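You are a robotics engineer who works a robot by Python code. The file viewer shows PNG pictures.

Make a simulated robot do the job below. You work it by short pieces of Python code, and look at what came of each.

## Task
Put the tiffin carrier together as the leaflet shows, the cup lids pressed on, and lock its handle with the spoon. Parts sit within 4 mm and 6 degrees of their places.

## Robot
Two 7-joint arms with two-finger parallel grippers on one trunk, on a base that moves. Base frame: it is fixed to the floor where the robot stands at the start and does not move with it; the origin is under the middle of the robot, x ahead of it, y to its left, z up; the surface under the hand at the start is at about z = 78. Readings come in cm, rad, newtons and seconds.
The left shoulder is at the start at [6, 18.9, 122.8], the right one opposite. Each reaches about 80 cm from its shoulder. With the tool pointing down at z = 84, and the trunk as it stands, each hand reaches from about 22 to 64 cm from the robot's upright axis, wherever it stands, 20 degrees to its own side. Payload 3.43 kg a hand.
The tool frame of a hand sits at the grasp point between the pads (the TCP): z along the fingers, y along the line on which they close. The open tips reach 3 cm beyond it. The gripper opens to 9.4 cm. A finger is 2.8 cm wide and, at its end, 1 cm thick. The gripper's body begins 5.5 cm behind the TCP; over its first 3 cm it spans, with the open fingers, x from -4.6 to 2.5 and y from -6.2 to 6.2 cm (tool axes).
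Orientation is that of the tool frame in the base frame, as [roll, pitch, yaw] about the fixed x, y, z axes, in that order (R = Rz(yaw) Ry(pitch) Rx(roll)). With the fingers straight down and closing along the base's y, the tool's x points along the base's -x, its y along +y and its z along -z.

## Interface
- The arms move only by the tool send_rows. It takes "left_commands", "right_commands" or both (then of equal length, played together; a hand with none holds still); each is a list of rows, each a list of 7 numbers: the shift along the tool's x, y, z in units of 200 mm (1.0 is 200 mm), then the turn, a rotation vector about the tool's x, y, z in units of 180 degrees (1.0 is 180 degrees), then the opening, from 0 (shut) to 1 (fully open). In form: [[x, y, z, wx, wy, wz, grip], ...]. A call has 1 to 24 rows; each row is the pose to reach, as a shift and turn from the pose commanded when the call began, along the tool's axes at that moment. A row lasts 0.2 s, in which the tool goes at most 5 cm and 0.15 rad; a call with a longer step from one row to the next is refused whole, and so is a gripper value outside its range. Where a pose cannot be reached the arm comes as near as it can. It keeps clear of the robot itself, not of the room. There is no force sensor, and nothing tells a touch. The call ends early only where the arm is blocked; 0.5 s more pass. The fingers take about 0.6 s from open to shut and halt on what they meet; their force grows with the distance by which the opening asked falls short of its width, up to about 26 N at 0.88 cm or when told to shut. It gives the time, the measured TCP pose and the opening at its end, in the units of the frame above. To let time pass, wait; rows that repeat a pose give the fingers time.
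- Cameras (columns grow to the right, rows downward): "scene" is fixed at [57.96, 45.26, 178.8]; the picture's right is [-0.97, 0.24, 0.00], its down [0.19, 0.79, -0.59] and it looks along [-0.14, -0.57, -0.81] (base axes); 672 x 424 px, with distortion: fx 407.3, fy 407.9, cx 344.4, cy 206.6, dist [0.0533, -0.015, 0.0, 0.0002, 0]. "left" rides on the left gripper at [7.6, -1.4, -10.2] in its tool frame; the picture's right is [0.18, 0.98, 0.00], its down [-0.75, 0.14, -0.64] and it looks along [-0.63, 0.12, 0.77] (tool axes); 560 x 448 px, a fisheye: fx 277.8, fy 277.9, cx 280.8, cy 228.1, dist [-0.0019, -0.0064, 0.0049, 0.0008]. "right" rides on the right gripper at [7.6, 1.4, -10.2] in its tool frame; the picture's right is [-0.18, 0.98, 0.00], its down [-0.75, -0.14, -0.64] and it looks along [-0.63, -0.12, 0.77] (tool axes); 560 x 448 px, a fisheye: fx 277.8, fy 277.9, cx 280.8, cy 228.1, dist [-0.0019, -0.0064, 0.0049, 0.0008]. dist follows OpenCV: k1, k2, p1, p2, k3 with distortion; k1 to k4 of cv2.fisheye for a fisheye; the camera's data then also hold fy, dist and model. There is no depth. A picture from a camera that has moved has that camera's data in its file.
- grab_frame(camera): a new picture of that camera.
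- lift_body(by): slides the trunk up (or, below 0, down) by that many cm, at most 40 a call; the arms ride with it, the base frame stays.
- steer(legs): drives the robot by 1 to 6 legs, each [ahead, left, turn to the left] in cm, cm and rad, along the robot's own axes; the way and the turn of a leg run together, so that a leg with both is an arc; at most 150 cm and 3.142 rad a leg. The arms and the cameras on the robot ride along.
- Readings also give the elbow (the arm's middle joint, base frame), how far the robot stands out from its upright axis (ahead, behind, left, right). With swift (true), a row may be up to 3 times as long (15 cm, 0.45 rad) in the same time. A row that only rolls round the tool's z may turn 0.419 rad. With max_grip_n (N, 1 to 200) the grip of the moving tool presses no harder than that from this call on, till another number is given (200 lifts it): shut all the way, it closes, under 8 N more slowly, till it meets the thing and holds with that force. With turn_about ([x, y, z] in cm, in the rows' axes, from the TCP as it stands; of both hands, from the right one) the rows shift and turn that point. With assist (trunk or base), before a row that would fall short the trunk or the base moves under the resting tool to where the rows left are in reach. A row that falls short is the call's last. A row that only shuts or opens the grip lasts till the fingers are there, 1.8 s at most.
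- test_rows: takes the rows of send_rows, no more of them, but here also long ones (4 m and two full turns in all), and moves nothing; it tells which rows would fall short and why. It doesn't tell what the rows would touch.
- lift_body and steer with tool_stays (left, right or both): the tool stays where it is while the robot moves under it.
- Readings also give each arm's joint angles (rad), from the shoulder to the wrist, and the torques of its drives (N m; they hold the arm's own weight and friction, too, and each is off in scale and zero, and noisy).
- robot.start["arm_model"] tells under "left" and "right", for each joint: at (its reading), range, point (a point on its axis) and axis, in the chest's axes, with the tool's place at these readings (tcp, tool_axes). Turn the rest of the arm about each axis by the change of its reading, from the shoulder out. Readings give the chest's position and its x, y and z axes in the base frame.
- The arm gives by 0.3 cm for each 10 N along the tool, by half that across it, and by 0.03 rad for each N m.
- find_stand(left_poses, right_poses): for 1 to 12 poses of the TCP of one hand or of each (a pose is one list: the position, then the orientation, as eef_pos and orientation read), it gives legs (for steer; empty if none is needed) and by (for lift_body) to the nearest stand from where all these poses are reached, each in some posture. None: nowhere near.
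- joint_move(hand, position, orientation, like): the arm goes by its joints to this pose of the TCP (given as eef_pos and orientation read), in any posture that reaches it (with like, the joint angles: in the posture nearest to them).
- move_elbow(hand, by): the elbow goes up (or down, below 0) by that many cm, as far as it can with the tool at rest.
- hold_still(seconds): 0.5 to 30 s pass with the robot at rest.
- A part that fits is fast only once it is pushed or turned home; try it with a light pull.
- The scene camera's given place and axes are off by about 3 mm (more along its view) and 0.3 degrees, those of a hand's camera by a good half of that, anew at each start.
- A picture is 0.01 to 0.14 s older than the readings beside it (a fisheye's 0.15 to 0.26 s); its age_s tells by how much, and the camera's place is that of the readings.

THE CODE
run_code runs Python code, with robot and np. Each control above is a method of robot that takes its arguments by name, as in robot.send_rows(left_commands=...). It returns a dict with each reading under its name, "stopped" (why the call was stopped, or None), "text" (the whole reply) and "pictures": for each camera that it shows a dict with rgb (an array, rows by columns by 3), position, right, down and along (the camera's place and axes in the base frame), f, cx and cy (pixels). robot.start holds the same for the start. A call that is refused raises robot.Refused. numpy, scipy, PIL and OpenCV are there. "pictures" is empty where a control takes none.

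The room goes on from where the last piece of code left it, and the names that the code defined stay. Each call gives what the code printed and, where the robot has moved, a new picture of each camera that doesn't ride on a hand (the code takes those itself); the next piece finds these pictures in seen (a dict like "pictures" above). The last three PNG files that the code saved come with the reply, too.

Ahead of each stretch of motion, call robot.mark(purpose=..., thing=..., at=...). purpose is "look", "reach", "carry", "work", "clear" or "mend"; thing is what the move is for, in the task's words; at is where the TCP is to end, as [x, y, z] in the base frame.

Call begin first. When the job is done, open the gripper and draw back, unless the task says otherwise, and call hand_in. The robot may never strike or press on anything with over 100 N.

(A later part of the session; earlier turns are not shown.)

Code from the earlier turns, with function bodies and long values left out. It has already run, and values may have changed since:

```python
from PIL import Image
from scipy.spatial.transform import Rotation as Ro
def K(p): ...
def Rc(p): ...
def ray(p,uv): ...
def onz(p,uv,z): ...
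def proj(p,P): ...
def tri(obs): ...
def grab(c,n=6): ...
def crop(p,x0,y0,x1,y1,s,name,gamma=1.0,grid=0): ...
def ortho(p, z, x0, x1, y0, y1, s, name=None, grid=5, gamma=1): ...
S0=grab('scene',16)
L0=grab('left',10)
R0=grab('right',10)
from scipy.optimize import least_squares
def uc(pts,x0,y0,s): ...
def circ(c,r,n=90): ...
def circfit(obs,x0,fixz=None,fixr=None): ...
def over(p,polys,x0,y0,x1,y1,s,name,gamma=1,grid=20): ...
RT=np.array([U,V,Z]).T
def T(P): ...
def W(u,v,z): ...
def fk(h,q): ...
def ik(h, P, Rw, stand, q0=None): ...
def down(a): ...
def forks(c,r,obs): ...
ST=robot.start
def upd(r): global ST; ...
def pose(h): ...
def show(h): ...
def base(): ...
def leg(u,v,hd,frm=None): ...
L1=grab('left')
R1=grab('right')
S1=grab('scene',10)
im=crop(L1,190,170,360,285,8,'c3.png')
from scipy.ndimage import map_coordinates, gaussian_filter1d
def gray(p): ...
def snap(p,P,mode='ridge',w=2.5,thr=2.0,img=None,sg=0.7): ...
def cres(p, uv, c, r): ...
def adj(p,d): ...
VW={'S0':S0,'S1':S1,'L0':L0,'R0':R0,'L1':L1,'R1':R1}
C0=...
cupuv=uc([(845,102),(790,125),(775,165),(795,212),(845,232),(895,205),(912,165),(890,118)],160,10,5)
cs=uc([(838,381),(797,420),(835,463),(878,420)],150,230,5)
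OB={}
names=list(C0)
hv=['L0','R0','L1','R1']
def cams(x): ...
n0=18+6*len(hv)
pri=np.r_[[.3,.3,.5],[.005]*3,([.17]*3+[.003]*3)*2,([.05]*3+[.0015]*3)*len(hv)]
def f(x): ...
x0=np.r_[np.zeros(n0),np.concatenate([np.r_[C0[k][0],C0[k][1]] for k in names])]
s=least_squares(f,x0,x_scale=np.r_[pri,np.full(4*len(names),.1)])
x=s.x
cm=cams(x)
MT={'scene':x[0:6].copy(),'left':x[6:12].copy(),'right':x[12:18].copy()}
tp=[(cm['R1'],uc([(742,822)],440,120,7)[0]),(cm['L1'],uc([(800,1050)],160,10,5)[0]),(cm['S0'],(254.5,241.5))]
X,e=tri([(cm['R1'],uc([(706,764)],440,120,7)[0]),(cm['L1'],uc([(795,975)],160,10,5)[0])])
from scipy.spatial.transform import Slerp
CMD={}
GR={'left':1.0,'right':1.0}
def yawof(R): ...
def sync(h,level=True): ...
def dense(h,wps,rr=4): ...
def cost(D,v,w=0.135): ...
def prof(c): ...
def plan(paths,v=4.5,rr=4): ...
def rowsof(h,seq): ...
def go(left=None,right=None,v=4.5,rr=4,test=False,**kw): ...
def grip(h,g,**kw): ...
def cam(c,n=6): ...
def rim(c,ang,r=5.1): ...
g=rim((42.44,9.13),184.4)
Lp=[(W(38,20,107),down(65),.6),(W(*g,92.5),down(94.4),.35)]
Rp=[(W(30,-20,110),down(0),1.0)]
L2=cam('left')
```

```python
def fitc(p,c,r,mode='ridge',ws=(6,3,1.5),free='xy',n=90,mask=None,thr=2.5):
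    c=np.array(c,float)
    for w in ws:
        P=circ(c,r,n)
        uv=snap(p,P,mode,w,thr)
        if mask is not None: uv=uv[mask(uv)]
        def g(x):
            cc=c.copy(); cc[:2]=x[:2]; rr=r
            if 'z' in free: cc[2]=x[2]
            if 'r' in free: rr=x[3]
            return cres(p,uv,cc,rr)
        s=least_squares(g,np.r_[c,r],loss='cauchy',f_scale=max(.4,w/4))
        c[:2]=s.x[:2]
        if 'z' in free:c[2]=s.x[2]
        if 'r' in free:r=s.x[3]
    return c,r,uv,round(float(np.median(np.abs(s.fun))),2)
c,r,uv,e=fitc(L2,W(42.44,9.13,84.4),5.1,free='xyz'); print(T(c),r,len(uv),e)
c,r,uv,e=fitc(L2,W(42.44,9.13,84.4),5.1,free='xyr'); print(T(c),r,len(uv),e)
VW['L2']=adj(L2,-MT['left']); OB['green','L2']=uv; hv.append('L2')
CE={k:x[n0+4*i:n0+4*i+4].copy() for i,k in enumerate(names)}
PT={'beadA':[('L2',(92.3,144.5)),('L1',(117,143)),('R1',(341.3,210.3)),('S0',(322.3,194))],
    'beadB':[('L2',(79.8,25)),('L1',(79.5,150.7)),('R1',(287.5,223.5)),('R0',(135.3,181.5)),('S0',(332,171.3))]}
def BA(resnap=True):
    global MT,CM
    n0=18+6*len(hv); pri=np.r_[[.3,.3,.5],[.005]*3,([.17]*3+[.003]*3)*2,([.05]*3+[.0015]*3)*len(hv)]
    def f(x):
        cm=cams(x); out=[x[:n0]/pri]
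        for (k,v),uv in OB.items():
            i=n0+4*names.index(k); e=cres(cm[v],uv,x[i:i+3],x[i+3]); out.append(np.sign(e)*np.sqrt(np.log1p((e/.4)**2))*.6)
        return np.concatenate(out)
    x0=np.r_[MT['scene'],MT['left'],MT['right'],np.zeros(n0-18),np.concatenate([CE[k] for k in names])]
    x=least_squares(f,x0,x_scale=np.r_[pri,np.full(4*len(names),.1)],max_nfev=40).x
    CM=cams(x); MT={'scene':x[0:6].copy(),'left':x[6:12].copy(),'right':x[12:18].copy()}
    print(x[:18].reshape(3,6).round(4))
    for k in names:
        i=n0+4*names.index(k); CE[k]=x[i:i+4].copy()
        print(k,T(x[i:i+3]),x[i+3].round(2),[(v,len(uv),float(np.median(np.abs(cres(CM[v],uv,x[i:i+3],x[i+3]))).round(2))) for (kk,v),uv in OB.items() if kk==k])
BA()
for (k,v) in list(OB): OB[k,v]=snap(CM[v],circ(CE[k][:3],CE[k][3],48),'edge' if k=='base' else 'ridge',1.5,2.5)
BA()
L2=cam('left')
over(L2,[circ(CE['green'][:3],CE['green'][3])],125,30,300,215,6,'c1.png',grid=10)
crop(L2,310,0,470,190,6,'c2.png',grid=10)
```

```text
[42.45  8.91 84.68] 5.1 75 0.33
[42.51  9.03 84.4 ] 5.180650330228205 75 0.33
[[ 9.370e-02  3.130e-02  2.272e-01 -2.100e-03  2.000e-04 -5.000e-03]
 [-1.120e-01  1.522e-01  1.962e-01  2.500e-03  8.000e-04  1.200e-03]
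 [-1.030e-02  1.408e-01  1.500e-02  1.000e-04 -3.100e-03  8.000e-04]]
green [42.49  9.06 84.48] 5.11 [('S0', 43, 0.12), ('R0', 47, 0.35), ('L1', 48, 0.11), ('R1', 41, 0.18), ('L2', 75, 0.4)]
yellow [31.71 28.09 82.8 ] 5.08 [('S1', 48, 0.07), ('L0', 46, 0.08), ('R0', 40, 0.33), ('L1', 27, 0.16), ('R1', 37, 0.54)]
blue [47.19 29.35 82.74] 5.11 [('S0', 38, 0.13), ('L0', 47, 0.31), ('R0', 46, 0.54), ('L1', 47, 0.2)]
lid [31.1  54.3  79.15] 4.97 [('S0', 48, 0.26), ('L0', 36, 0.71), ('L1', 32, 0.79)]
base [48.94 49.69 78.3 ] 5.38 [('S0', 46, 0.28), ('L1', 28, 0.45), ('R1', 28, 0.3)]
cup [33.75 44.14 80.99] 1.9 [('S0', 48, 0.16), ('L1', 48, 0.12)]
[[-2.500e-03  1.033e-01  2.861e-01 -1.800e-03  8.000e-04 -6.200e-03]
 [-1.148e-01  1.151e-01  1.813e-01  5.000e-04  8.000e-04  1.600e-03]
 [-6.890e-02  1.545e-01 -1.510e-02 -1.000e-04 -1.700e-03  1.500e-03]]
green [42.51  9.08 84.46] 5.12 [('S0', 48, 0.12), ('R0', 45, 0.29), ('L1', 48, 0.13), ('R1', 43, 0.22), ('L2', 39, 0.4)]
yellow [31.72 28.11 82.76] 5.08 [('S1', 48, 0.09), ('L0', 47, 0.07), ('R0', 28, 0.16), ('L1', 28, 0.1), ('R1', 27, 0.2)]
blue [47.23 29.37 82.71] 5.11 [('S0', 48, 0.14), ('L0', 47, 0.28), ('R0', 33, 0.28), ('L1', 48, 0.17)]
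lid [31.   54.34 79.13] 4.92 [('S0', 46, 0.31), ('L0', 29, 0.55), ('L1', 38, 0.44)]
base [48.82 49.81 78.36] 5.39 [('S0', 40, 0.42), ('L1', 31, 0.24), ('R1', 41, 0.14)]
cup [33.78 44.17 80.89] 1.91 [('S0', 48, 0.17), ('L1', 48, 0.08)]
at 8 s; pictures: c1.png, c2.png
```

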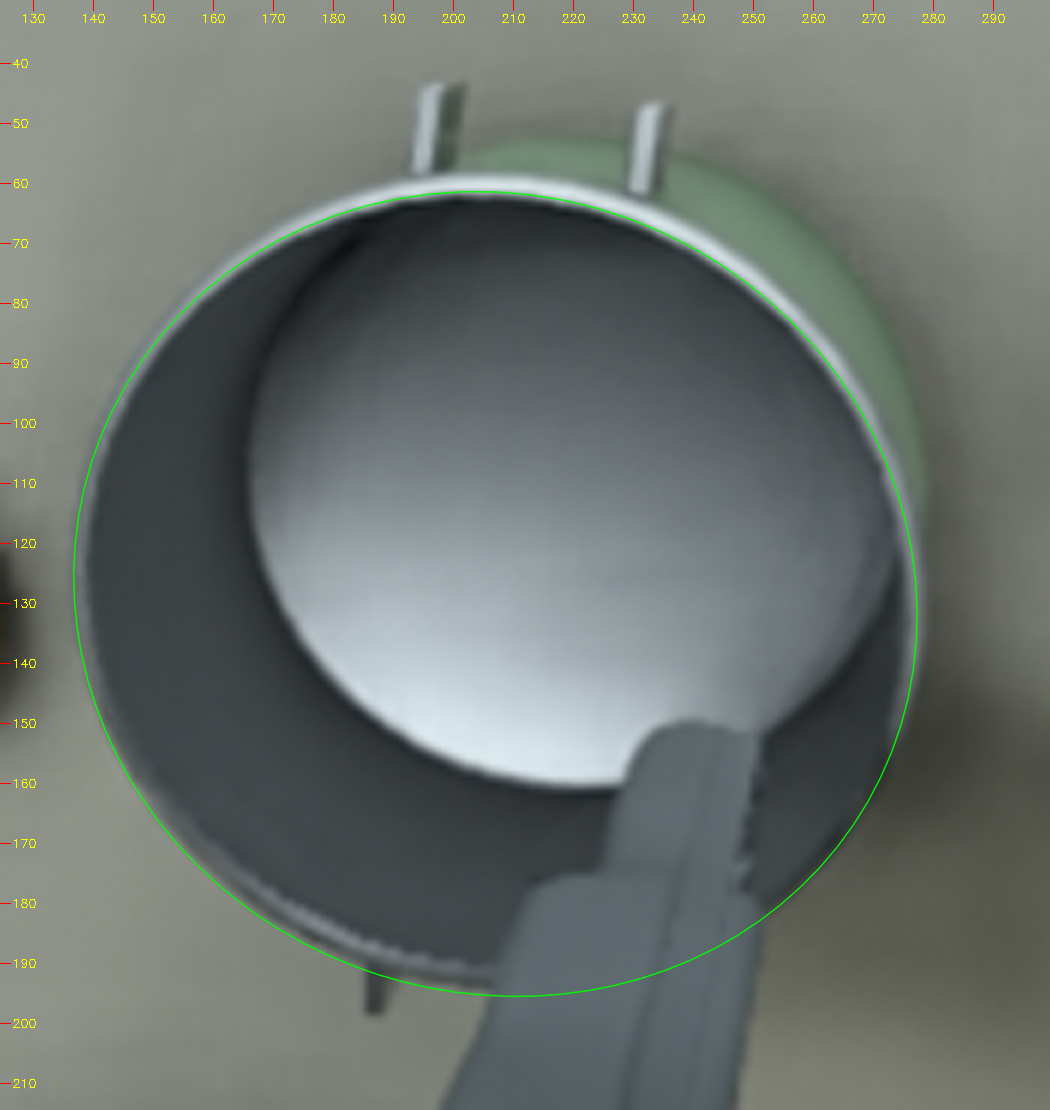

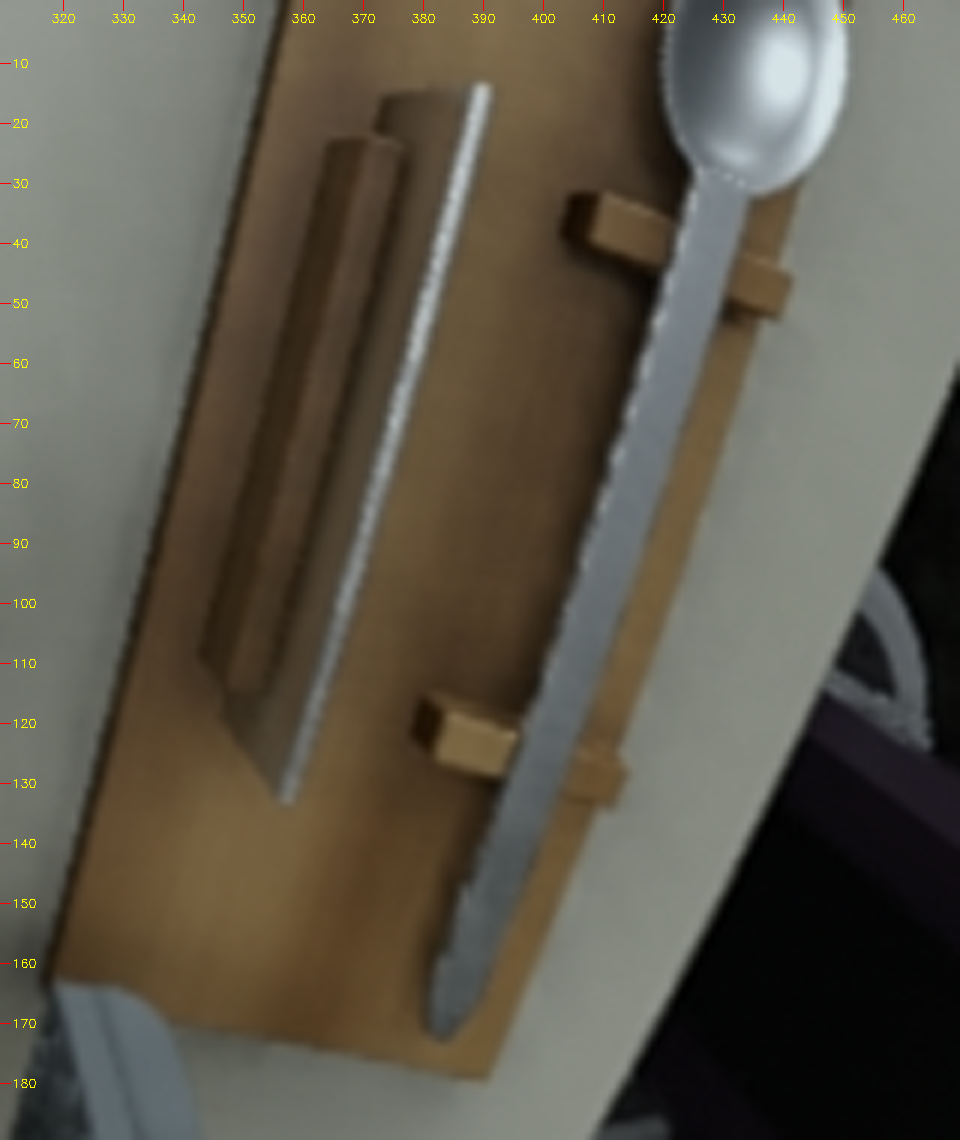

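```python
def snap(p,P,mode='ridge',w=2.5,thr=2.0,img=None,sg=0.7):
    uv=proj(p,P); t=np.gradient(uv,axis=0); t/=np.linalg.norm(t,axis=1)[:,None]; n=np.c_[-t[:,1],t[:,0]]
    if np.mean(np.sum(n*(uv-uv.mean(0)),1))<0: n=-n
    s=np.arange(-w-3,w+3.01,.1); g=gray(p) if img is None else img; out=[]
    for q,nn,tt in zip(uv,n,t):
        if not(3<q[0]<g.shape[1]-4 and 3<q[1]<g.shape[0]-4): continue
        pr=np.mean([map_coordinates(g,[q[1]+s*nn[1]+k*tt[1],q[0]+s*nn[0]+k*tt[0]],order=1,mode='nearest') for k in(-1,0,1)],0)
        if mode=='ridge': r=-gaussian_filter1d(pr,sg*10,order=2)*100
        elif mode=='valley': r=gaussian_filter1d(pr,sg*10,order=2)*100
        elif mode=='up': r=gaussian_filter1d(pr,sg*10,order=1)*10
        elif mode=='dn': r=-gaussian_filter1d(pr,sg*10,order=1)*10
        else: r=np.abs(gaussian_filter1d(pr,sg*10,order=1))*10
        r=r[30:-30]; i=r.argmax()
        if r[i]>thr and 0<i<len(r)-1: out.append(q+s[30+i]*nn)
    return np.array(out).reshape(-1,2)
MODE={'green':'up','yellow':'up','blue':'up','lid':'up','cup':'up','base':'edge'}
for k in ['green','yellow','blue']: CE[k][3]=4.88
CE['lid'][3]=4.8;CE['cup'][3]=1.75
for it in (2.5,1.5):
    for (k,v) in list(OB):
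        OB[k,v]=snap(CM[v],circ(CE[k][:3],CE[k][3],48),MODE[k],it+(1.5 if v=='L2' else 0),3)
        if k in('lid','cup') and v[0]=='S': OB[k,v]=OB[k,v][:0]
    OB={k:v for k,v in OB.items() if len(v) and k[0] not in('lid','cup')}
    names=['green','yellow','blue','base']; BA()
L2=cam('left')
over(L2,[circ(CE['green'][:3],CE['green'][3])],125,30,300,215,5,'c1.png',grid=10)
c=CE['green'][:3]
for uv in [(196.8,43.5),(233.5,46.7),(194.8,58),(231,61.5),(187,198.5)]:
    d=T(onz(L2,uv,c[2]-.3)-c); print(d,np.degrees(np.arctan2(d[1],d[0])).round(1))
R1c=CM['R1']
crop(R1c,180,40,330,135,8,'c2.png',grid=10)
```

```text
[[ 7.260e-02  1.107e-01 -2.815e-01 -2.000e-04  7.000e-04 -5.200e-03]
 [-9.870e-02  1.622e-01  2.033e-01 -5.000e-04 -3.400e-03  1.900e-03]
 [-6.540e-02  1.703e-01  8.280e-02 -3.000e-04 -3.500e-03  2.000e-04]]
green [42.5   8.99 84.62] 4.91 [('S0', 44, 0.15), ('R0', 41, 0.17), ('L1', 48, 0.09), ('R1', 41, 0.27), ('L2', 42, 0.15)]
yellow [31.79 28.05 82.82] 4.94 [('S1', 46, 0.32), ('L0', 42, 0.12), ('R0', 40, 0.21), ('L1', 19, 0.12), ('R1', 48, 0.87)]
blue [47.28 29.27 82.82] 4.92 [('S0', 46, 0.12), ('L0', 43, 0.12), ('R0', 41, 0.24), ('L1', 40, 0.09)]
base [48.98 49.73 78.15] 5.42 [('S0', 42, 0.47), ('L1', 43, 0.17), ('R1', 45, 0.24)]
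[[ 6.820e-02  1.165e-01 -2.515e-01 -1.000e-04  7.000e-04 -5.300e-03]
 [-1.031e-01  1.618e-01  2.028e-01 -6.000e-04 -3.400e-03  2.100e-03]
 [-6.900e-02  1.706e-01  7.820e-02 -3.000e-04 -3.500e-03  2.000e-04]]
green [42.5   8.99 84.62] 4.91 [('S0', 44, 0.1), ('R0', 42, 0.19), ('L1', 48, 0.1), ('R1', 39, 0.2), ('L2', 41, 0.16)]
yellow [31.79 28.05 82.82] 4.94 [('S1', 46, 0.29), ('L0', 42, 0.11), ('R0', 39, 0.21), ('L1', 19, 0.12), ('R1', 46, 0.81)]
blue [47.28 29.27 82.82] 4.92 [('S0', 43, 0.13), ('L0', 42, 0.12), ('R0', 39, 0.24), ('L1', 39, 0.1)]
base [49.   49.74 78.12] 5.43 [('S0', 42, 0.37), ('L1', 39, 0.13), ('R1', 41, 0.19)]
[ 1.52 -6.01 -0.3 ] -75.8
[-0.83 -6.15 -0.3 ] -97.7
[ 1.48 -5.03 -0.3 ] -73.6
[-0.88 -5.17 -0.3 ] -99.7
[ 0.85  6.   -0.3 ] 81.9
at 8 s; pictures: c1.png, c2.png
```

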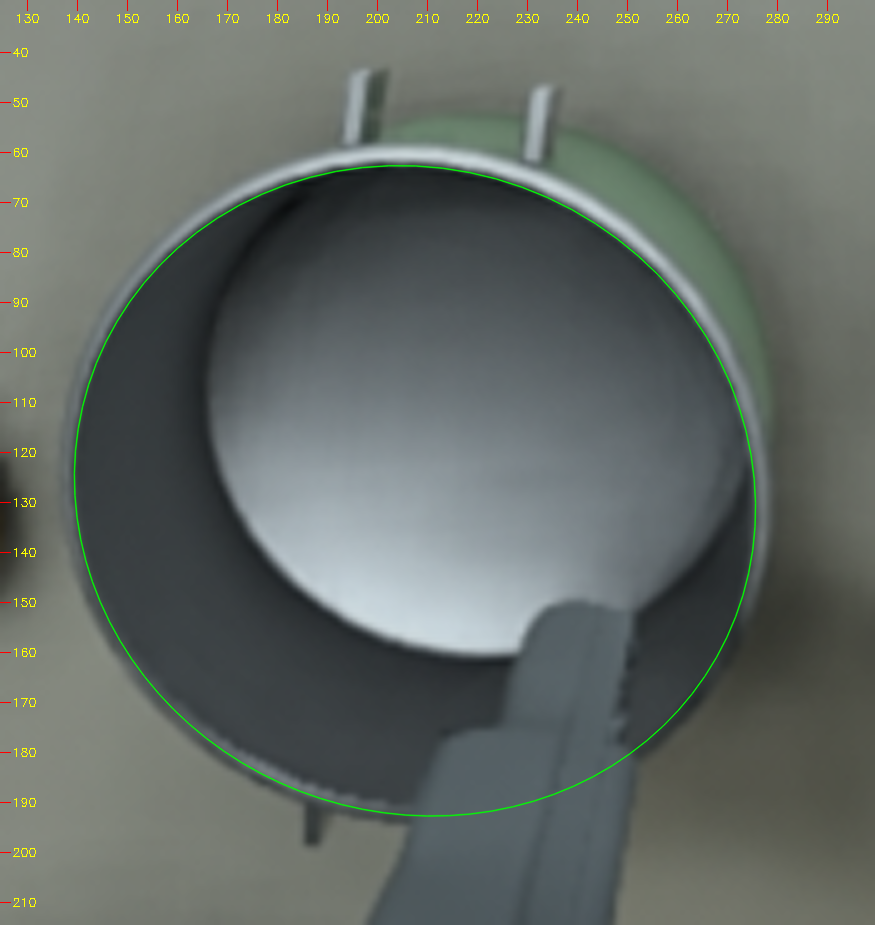

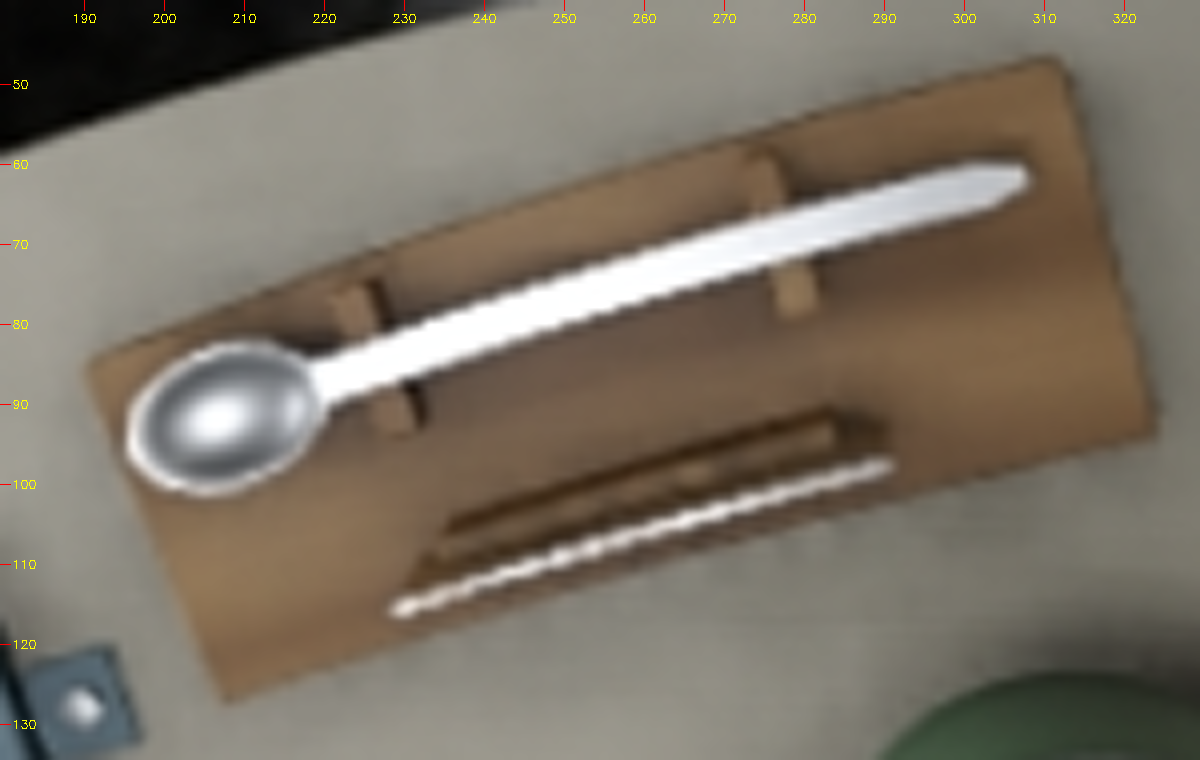

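```python
g=rim((42.5,8.99),183.3,4.92)
go([(W(g[0],g[1]+.1,85.1),down(93.3),.2)],v=3)
grip('left',0)
L3=cam('left')
c,r,uv,e=fitc(L3,W(42.5,8.99,84.62),4.91,'up',free='xyz'); print(T(c),r,len(uv),e)
over(L3,[circ(c,r)]+[[q] for q in onz(L3,uv,c[2])],0,0,400,330,3,'c1.png')
```

```text
STOPPED stopped in row 4 (left hand): the arm was blocked; the commanded pose is now the measured one
time_s: 9.4
left_eef_pos: [32.4, -20.75, 87.16]
left_orientation: [3.139, 0.004, -2.298]
left_finger_gap: 2.14
left_joint angles: [-0.693, 1.192, 0.386, 1.15, -0.005, 0.417, 2.332]
left_joint torques: [0.51, -16.12, -8.59, -2.63, -0.04, 0.06, -0.04]
left_elbow: [30.96, -6.54, 130.72]
right_eef_pos: [6.93, -35.35, 109.99]
right_orientation: [3.14, -0.003, 2.35]
right_finger_gap: 9.37
right_joint angles: [0.62, 0.318, 0.401, 1.974, -0.002, 0.449, -0.618]
right_joint torques: [-0.1, -9.73, -7.48, -3.0, 0.0, 0.06, -0.02]
right_elbow: [4.32, -20.31, 153.76]
left joints allow a turn about the tool's
left uvz [37.51  8.57 87.16] a 93.83 z-axis [-0.003  0.004 -1.   ] gap 2.14 q [-0.693, 1.192, 0.386, 1.15, -0.005, 0.417, 2.332]
   meas-cmd [-0.08 -0.24  2.06] [0.0038 0.0028 0.0093]
left uvz [37.44  8.61 87.31] a 93.84 z-axis [-0.004  0.004 -1.   ] gap 0.0 q [-0.693, 1.185, 0.387, 1.155, -0.005, 0.417, 2.332]
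[42.37  9.01 85.64] 4.91 8 0.13
at 11 s; pictures: scene, c1.png
```

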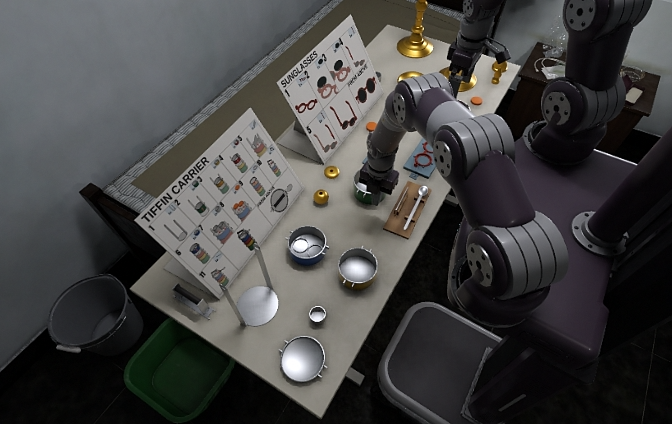

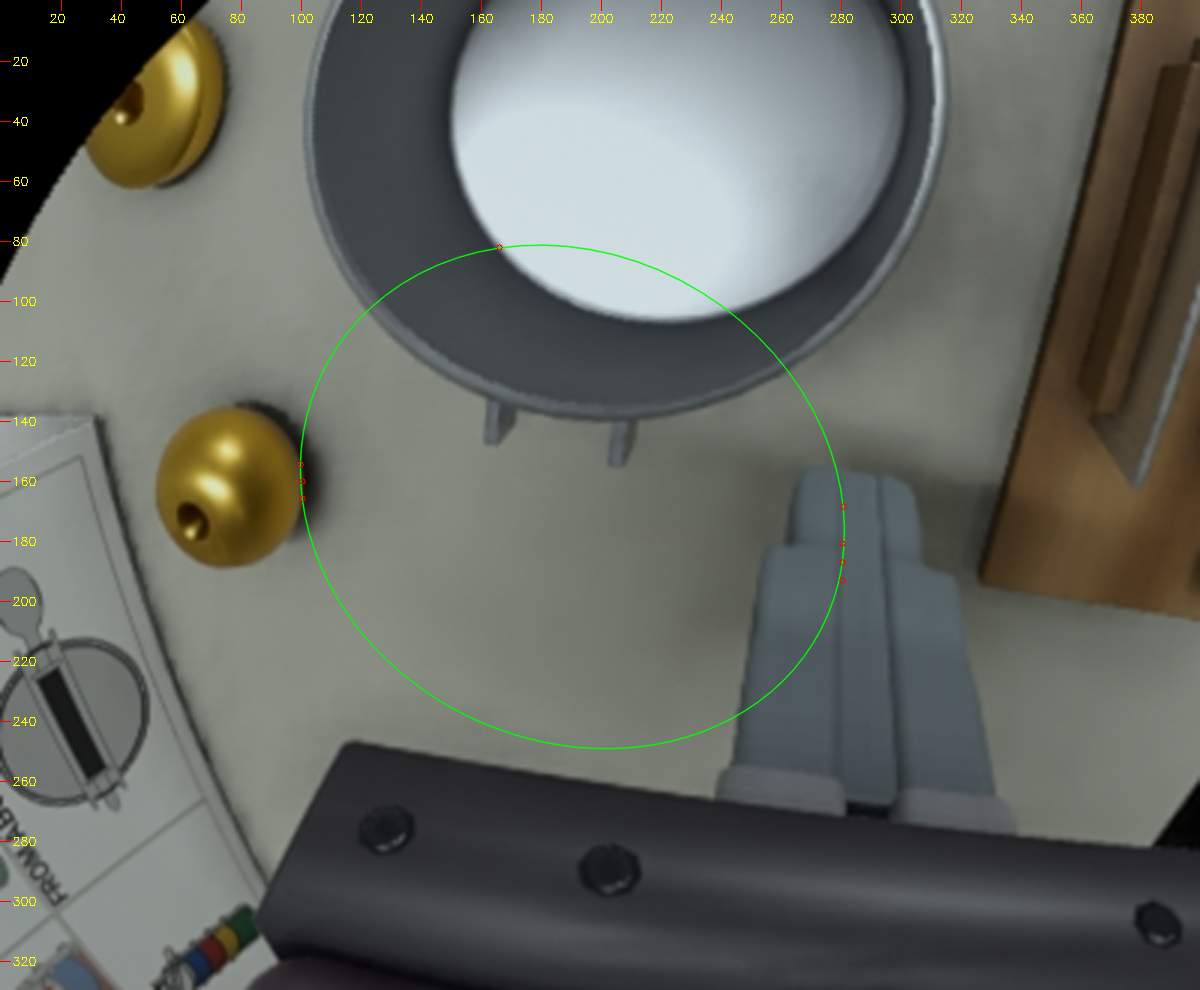

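```python
sync('left')
pts=uc([(308,130),(330,30),(345,270),(470,380),(600,408),(760,365),(880,270),(935,110)],0,0,3)
x,e=circfit([(L3,pts)],list(W(42,2,84.6))+[4.91],fixr=4.91); print(T(x[:3]),e)
c,r,uv,e=fitc(L3,x[:3],4.91,'up',free='xyz'); print(T(c),r,len(uv),e)
S2=cam('scene'); R2=cam('right')
p,R=pose('left')
def box(p,R,x0,x1,y0,y1,z): return [p+R@np.array(q) for q in [(x0,y0,z),(x1,y0,z),(x1,y1,z),(x0,y1,z),(x0,y0,z)]]
over(L3,[circ(c,r),box(p,R,-1.4,1.4,-1,1,3),circ(W(42.5,8.99,84.62),4.91)],0,0,560,330,2,'c1.png')
over(S2,[circ(c,r),circ(W(42.5,8.99,84.62),4.91),box(p,R,-1.4,1.4,-1,1,3)],310,130,440,240,8,'c2.png',gamma=.7)
over(R2,[circ(c,r),circ(W(42.5,8.99,84.62),4.91),box(p,R,-1.4,1.4,-1,1,3)],0,0,560,330,2,'c3.png',gamma=.8)
print(ST['text'])
```

```text
[42.77  2.19 84.57] 0.98
[42.74  2.43 84.58] 4.91 46 0.38
time_s: 10.7
left_eef_pos: [32.38, -20.67, 87.31]
left_orientation: [3.138, 0.004, -2.298]
left_finger_gap: 0.0
left_joint angles: [-0.693, 1.185, 0.387, 1.155, -0.005, 0.417, 2.332]
left_joint torques: [-0.13, -16.14, -8.78, -2.72, -0.05, 0.1, 0.01]
left_elbow: [30.92, -6.6, 131.57]
right_eef_pos: [6.92, -35.33, 110.0]
right_orientation: [3.14, -0.003, 2.35]
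right_finger_gap: 9.37
right_joint angles: [0.62, 0.318, 0.403, 1.974, -0.002, 0.449, -0.618]
right_joint torques: [-0.12, -9.34, -7.43, -2.9, -0.04, 0.05, -0.02]
right_elbow: [4.32, -20.31, 153.76]
left joints allow a turn about the tool's z of: [5.236, -0.698]
trunk travel left (down, up): [-86.0, 13.0]
robot x, y, heading: [10.44, 14.95, -0.789]
stands out: [45.9, 24.3, 27.9, 44.3]
chest position: [10.81, 14.79, 128.72]
chest axes: [[0.7035, -0.7107, -0.0015], [0.7107, 0.7035, 0.0015], [0.0, -0.0021, 1.0]]
at 11 s; pictures: c1.png, c2.png, c3.png
```

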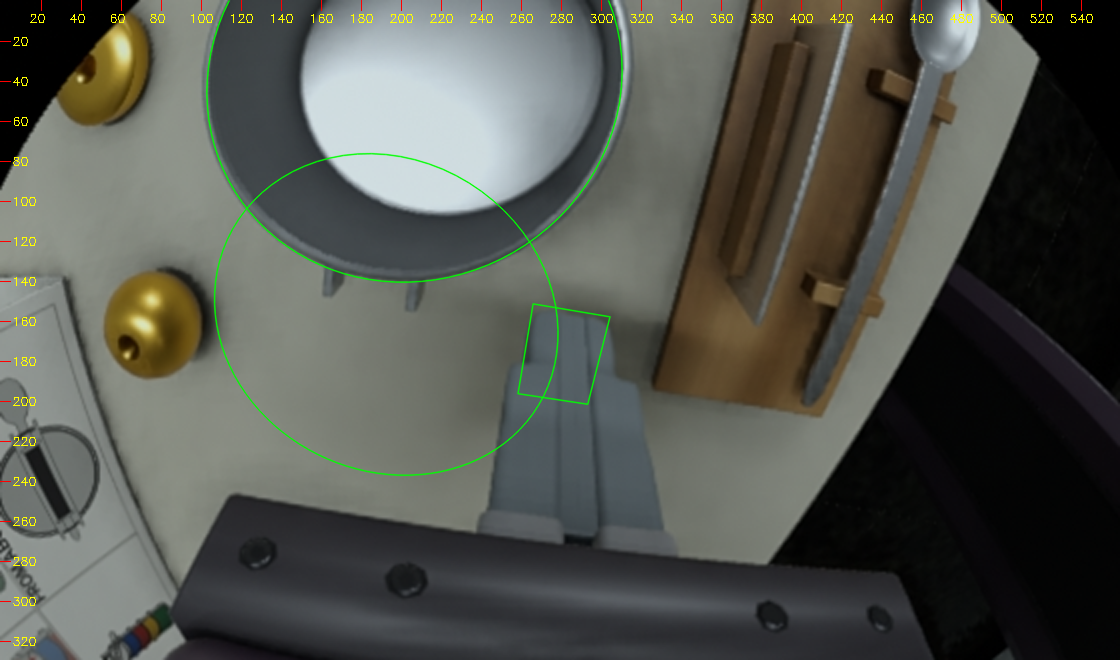

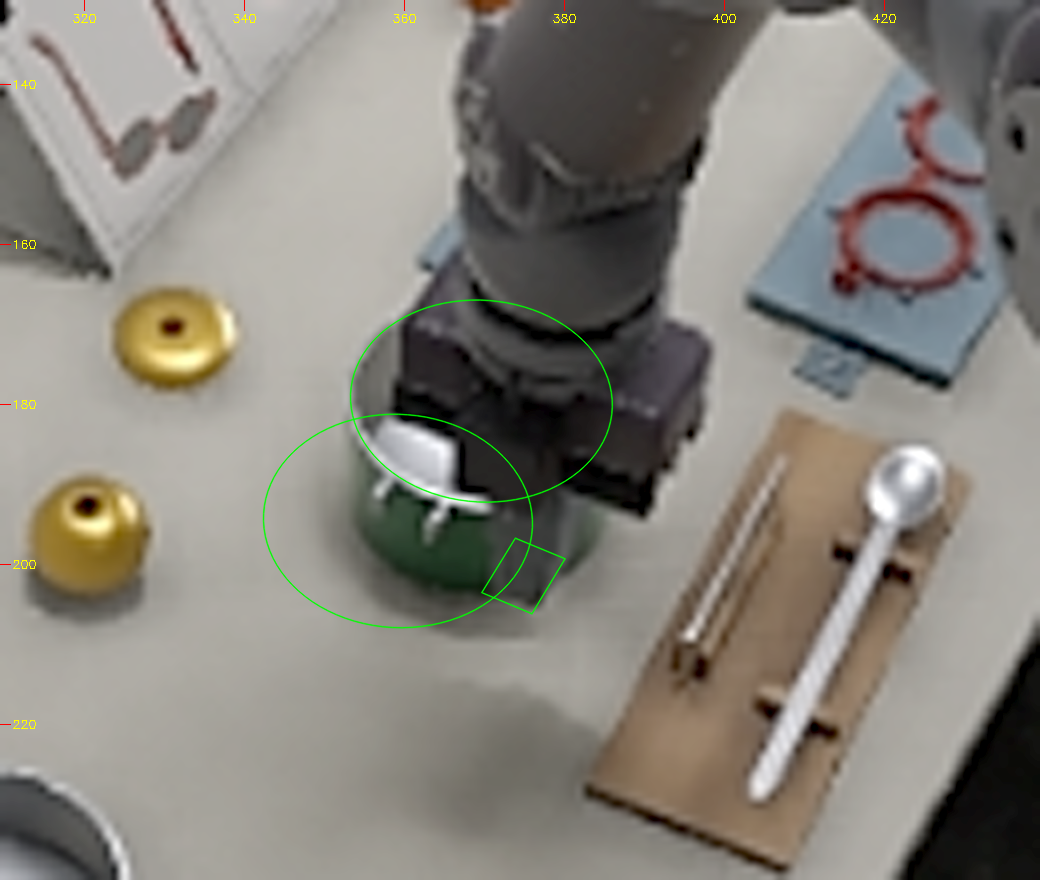

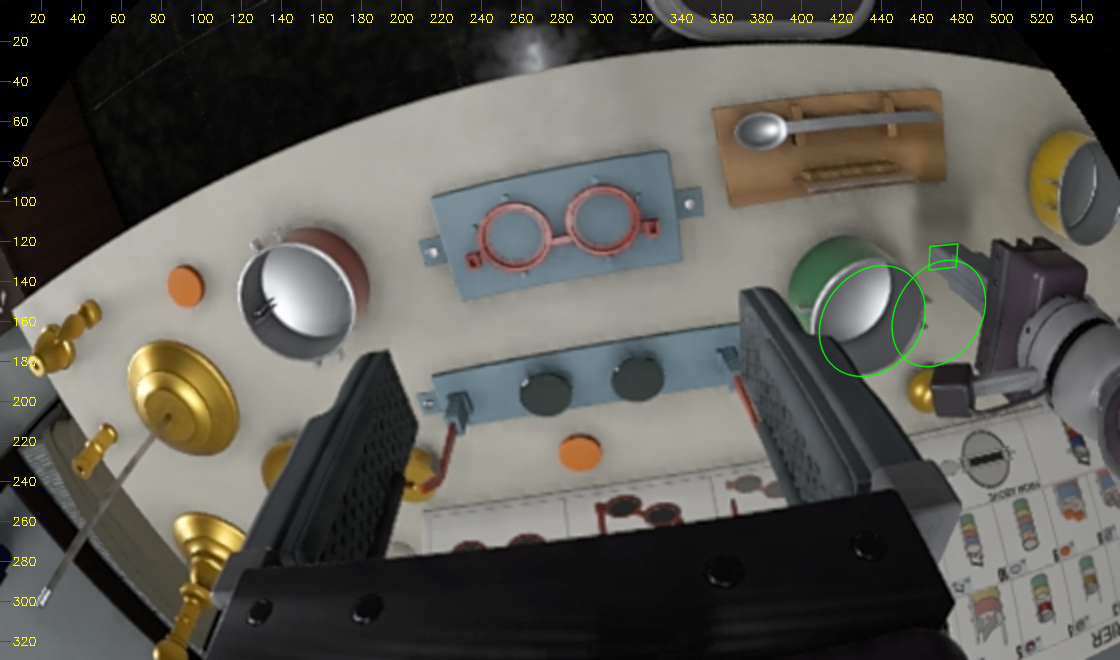

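```python
c=W(42.74,2.43,84.58)
for uv in [(164,147),(205,154.5),(165,134),(207,141)]:
    d=T(onz(L3,uv,c[2]-.3)-c); print(d,np.degrees(np.arctan2(d[1],d[0])).round(1))
g=rim((42.74,2.43),183.5,4.92)
robot.mark(purpose='mend',thing='green tin',at=W(*g,85.1).tolist())
go([(W(37.5,8.5,90.5),None,.2),(W(*g,90.5),down(93.5),.35)],v=3,rr=2.5)
L4=cam('left')
c,r,uv,e=fitc(L4,c,4.91,'up',free='xyz'); print(T(c),r,len(uv),e)
p,R=pose('left')
over(L4,[circ(c,r),box(p,R,-1.4,1.4,-2.65,-1.65,p[2]-84.6),box(p,R,-1.4,1.4,1.65,2.65,p[2]-84.6)],100,20,400,260,4,'c1.png')
```

```text
[ 1.18  5.69 -0.3 ] 78.3
[-1.13  5.72 -0.3 ] 101.2
[ 1.16  4.93 -0.3 ] 76.8
[-1.15  4.93 -0.3 ] 103.1
left uvz [37.49  2.24 90.52] a 93.32 z-axis [-0.001  0.005 -1.   ] gap 3.34 q [-0.794, 1.225, 0.288, 1.037, -0.003, 0.592, 2.421]
   meas-cmd [-0.34  0.11  0.02] [ 0.005   0.0009 -0.0032]
[42.84  2.1  84.67] 4.91 60 0.11
at 12 s; pictures: scene, c1.png
```

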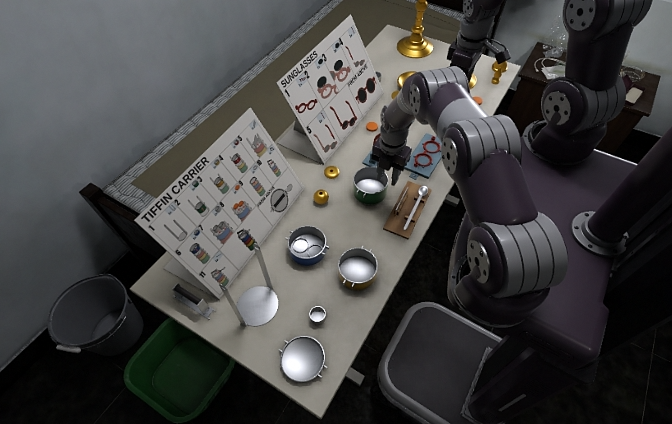

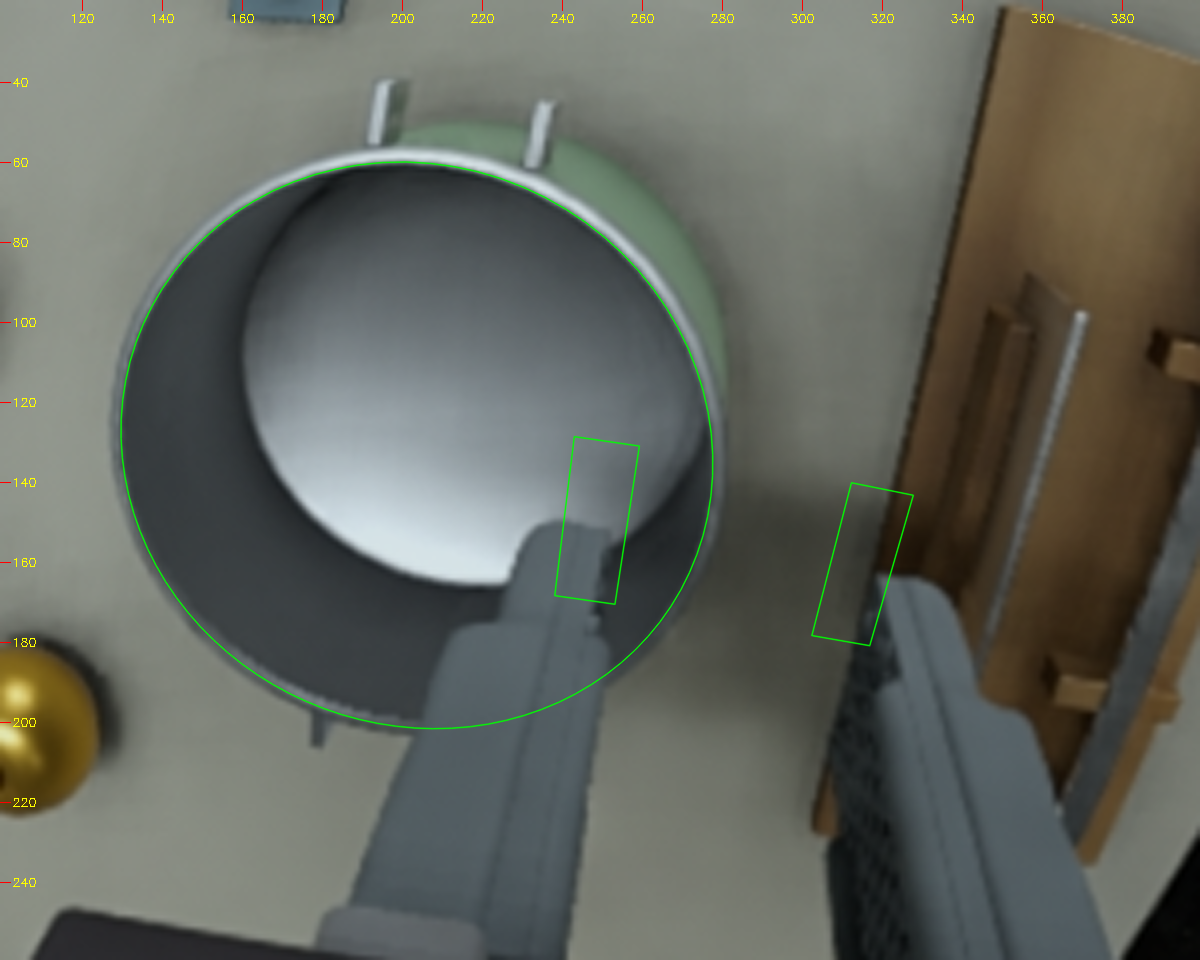

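```python
def lugs(p,c,uvs,dz=-.3):
    A=[]
    for uv in uvs:
        d=T(onz(p,uv,c[2]+dz)-c); a=np.degrees(np.arctan2(d[1],d[0])); A.append(a); print('  lug',d[:2],round(a,1))
    return np.mean(A)
fa=lugs(L4,c,[(196,39.8),(236,45.2),(193.5,55),(232.5,61)]); print(fa)
sync('left',False)
g=rim(T(c),fa+270,4.92)
r=go([(W(*g,85.1),down(fa+180),None)],v=2.5)
if not r['stopped']: grip('left',0)
L5=cam('left')
c,r,uv,e=fitc(L5,c,4.91,'up',free='xyz'); print(T(c),r,len(uv),e)
over(L5,[circ(c,r)],0,0,400,330,3,'c1.png')
```

```text
lug [ 1.09 -6.02] -79.7
  lug [-1.24 -6.01] -101.7
  lug [ 1.09 -5.09] -77.9
  lug [-1.23 -5.05] -103.7
-90.74912116382458
left uvz [38.2   2.1  84.97] a 89.42 z-axis [-0.001 -0.004 -1.   ] gap 3.34 q [-0.784, 1.436, 0.236, 0.862, 0.003, 0.604, 2.34]
   meas-cmd [ 0.27 -0.06 -0.13] [-0.004   0.0006  0.003 ]
left uvz [38.24  2.07 84.97] a 89.42 z-axis [-0.001 -0.004 -1.   ] gap 0.44 q [-0.784, 1.438, 0.236, 0.859, 0.005, 0.606, 2.337]
[43.04  1.81 84.63] 4.91 52 0.12
at 14 s; pictures: scene, c1.png
```

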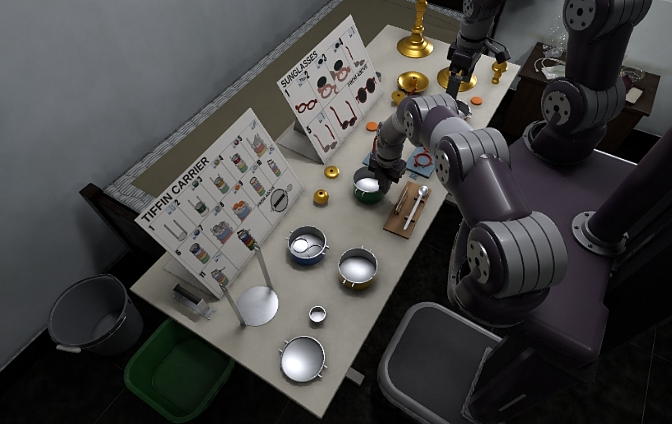

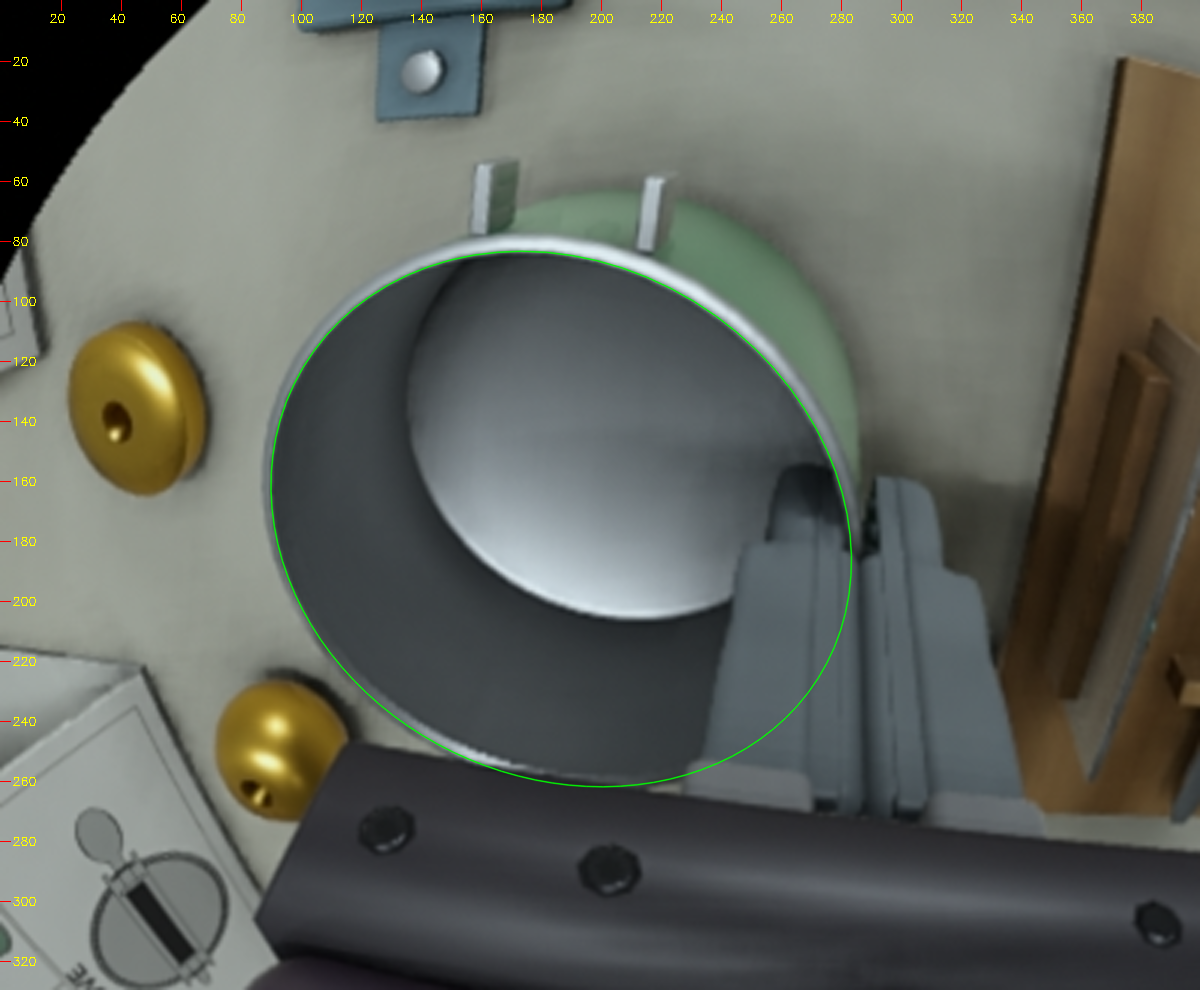

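```python
def upright(F,side,face=0):
    u,v,yaw,hs,w,zt=F[:6]; d=np.array([np.cos(np.radians(yaw)),np.sin(np.radians(yaw))]); n=np.array([d[1],-d[0]])
    o=np.array([u,v])+side*(hs+face)*d
    return np.array([W(*(o+n*a),z) for a,z in [(-w,78.2),(-w,zt-1.1),(-.3,zt),(.3,zt),(w,zt-1.1),(w,78.2)]])
F=[49.0,49.75,89.8,5.55,.8,101.2]
over(CM['L1'],[upright(F,1),upright(F,-1),circ(W(49,49.75,78.15),5.43)],290,100,440,235,8,'c1.png',grid=10)
over(CM['R1'],[upright(F,1),upright(F,-1),circ(W(49,49.75,78.15),5.43)],465,130,560,245,9,'c2.png',grid=10)
over(CM['S0'],[upright(F,1),upright(F,-1),circ(W(49,49.75,78.15),5.43)],205,230,290,335,10,'c3.png',grid=10)
```

```text
at 14 s; pictures: c1.png, c2.png, c3.png
```

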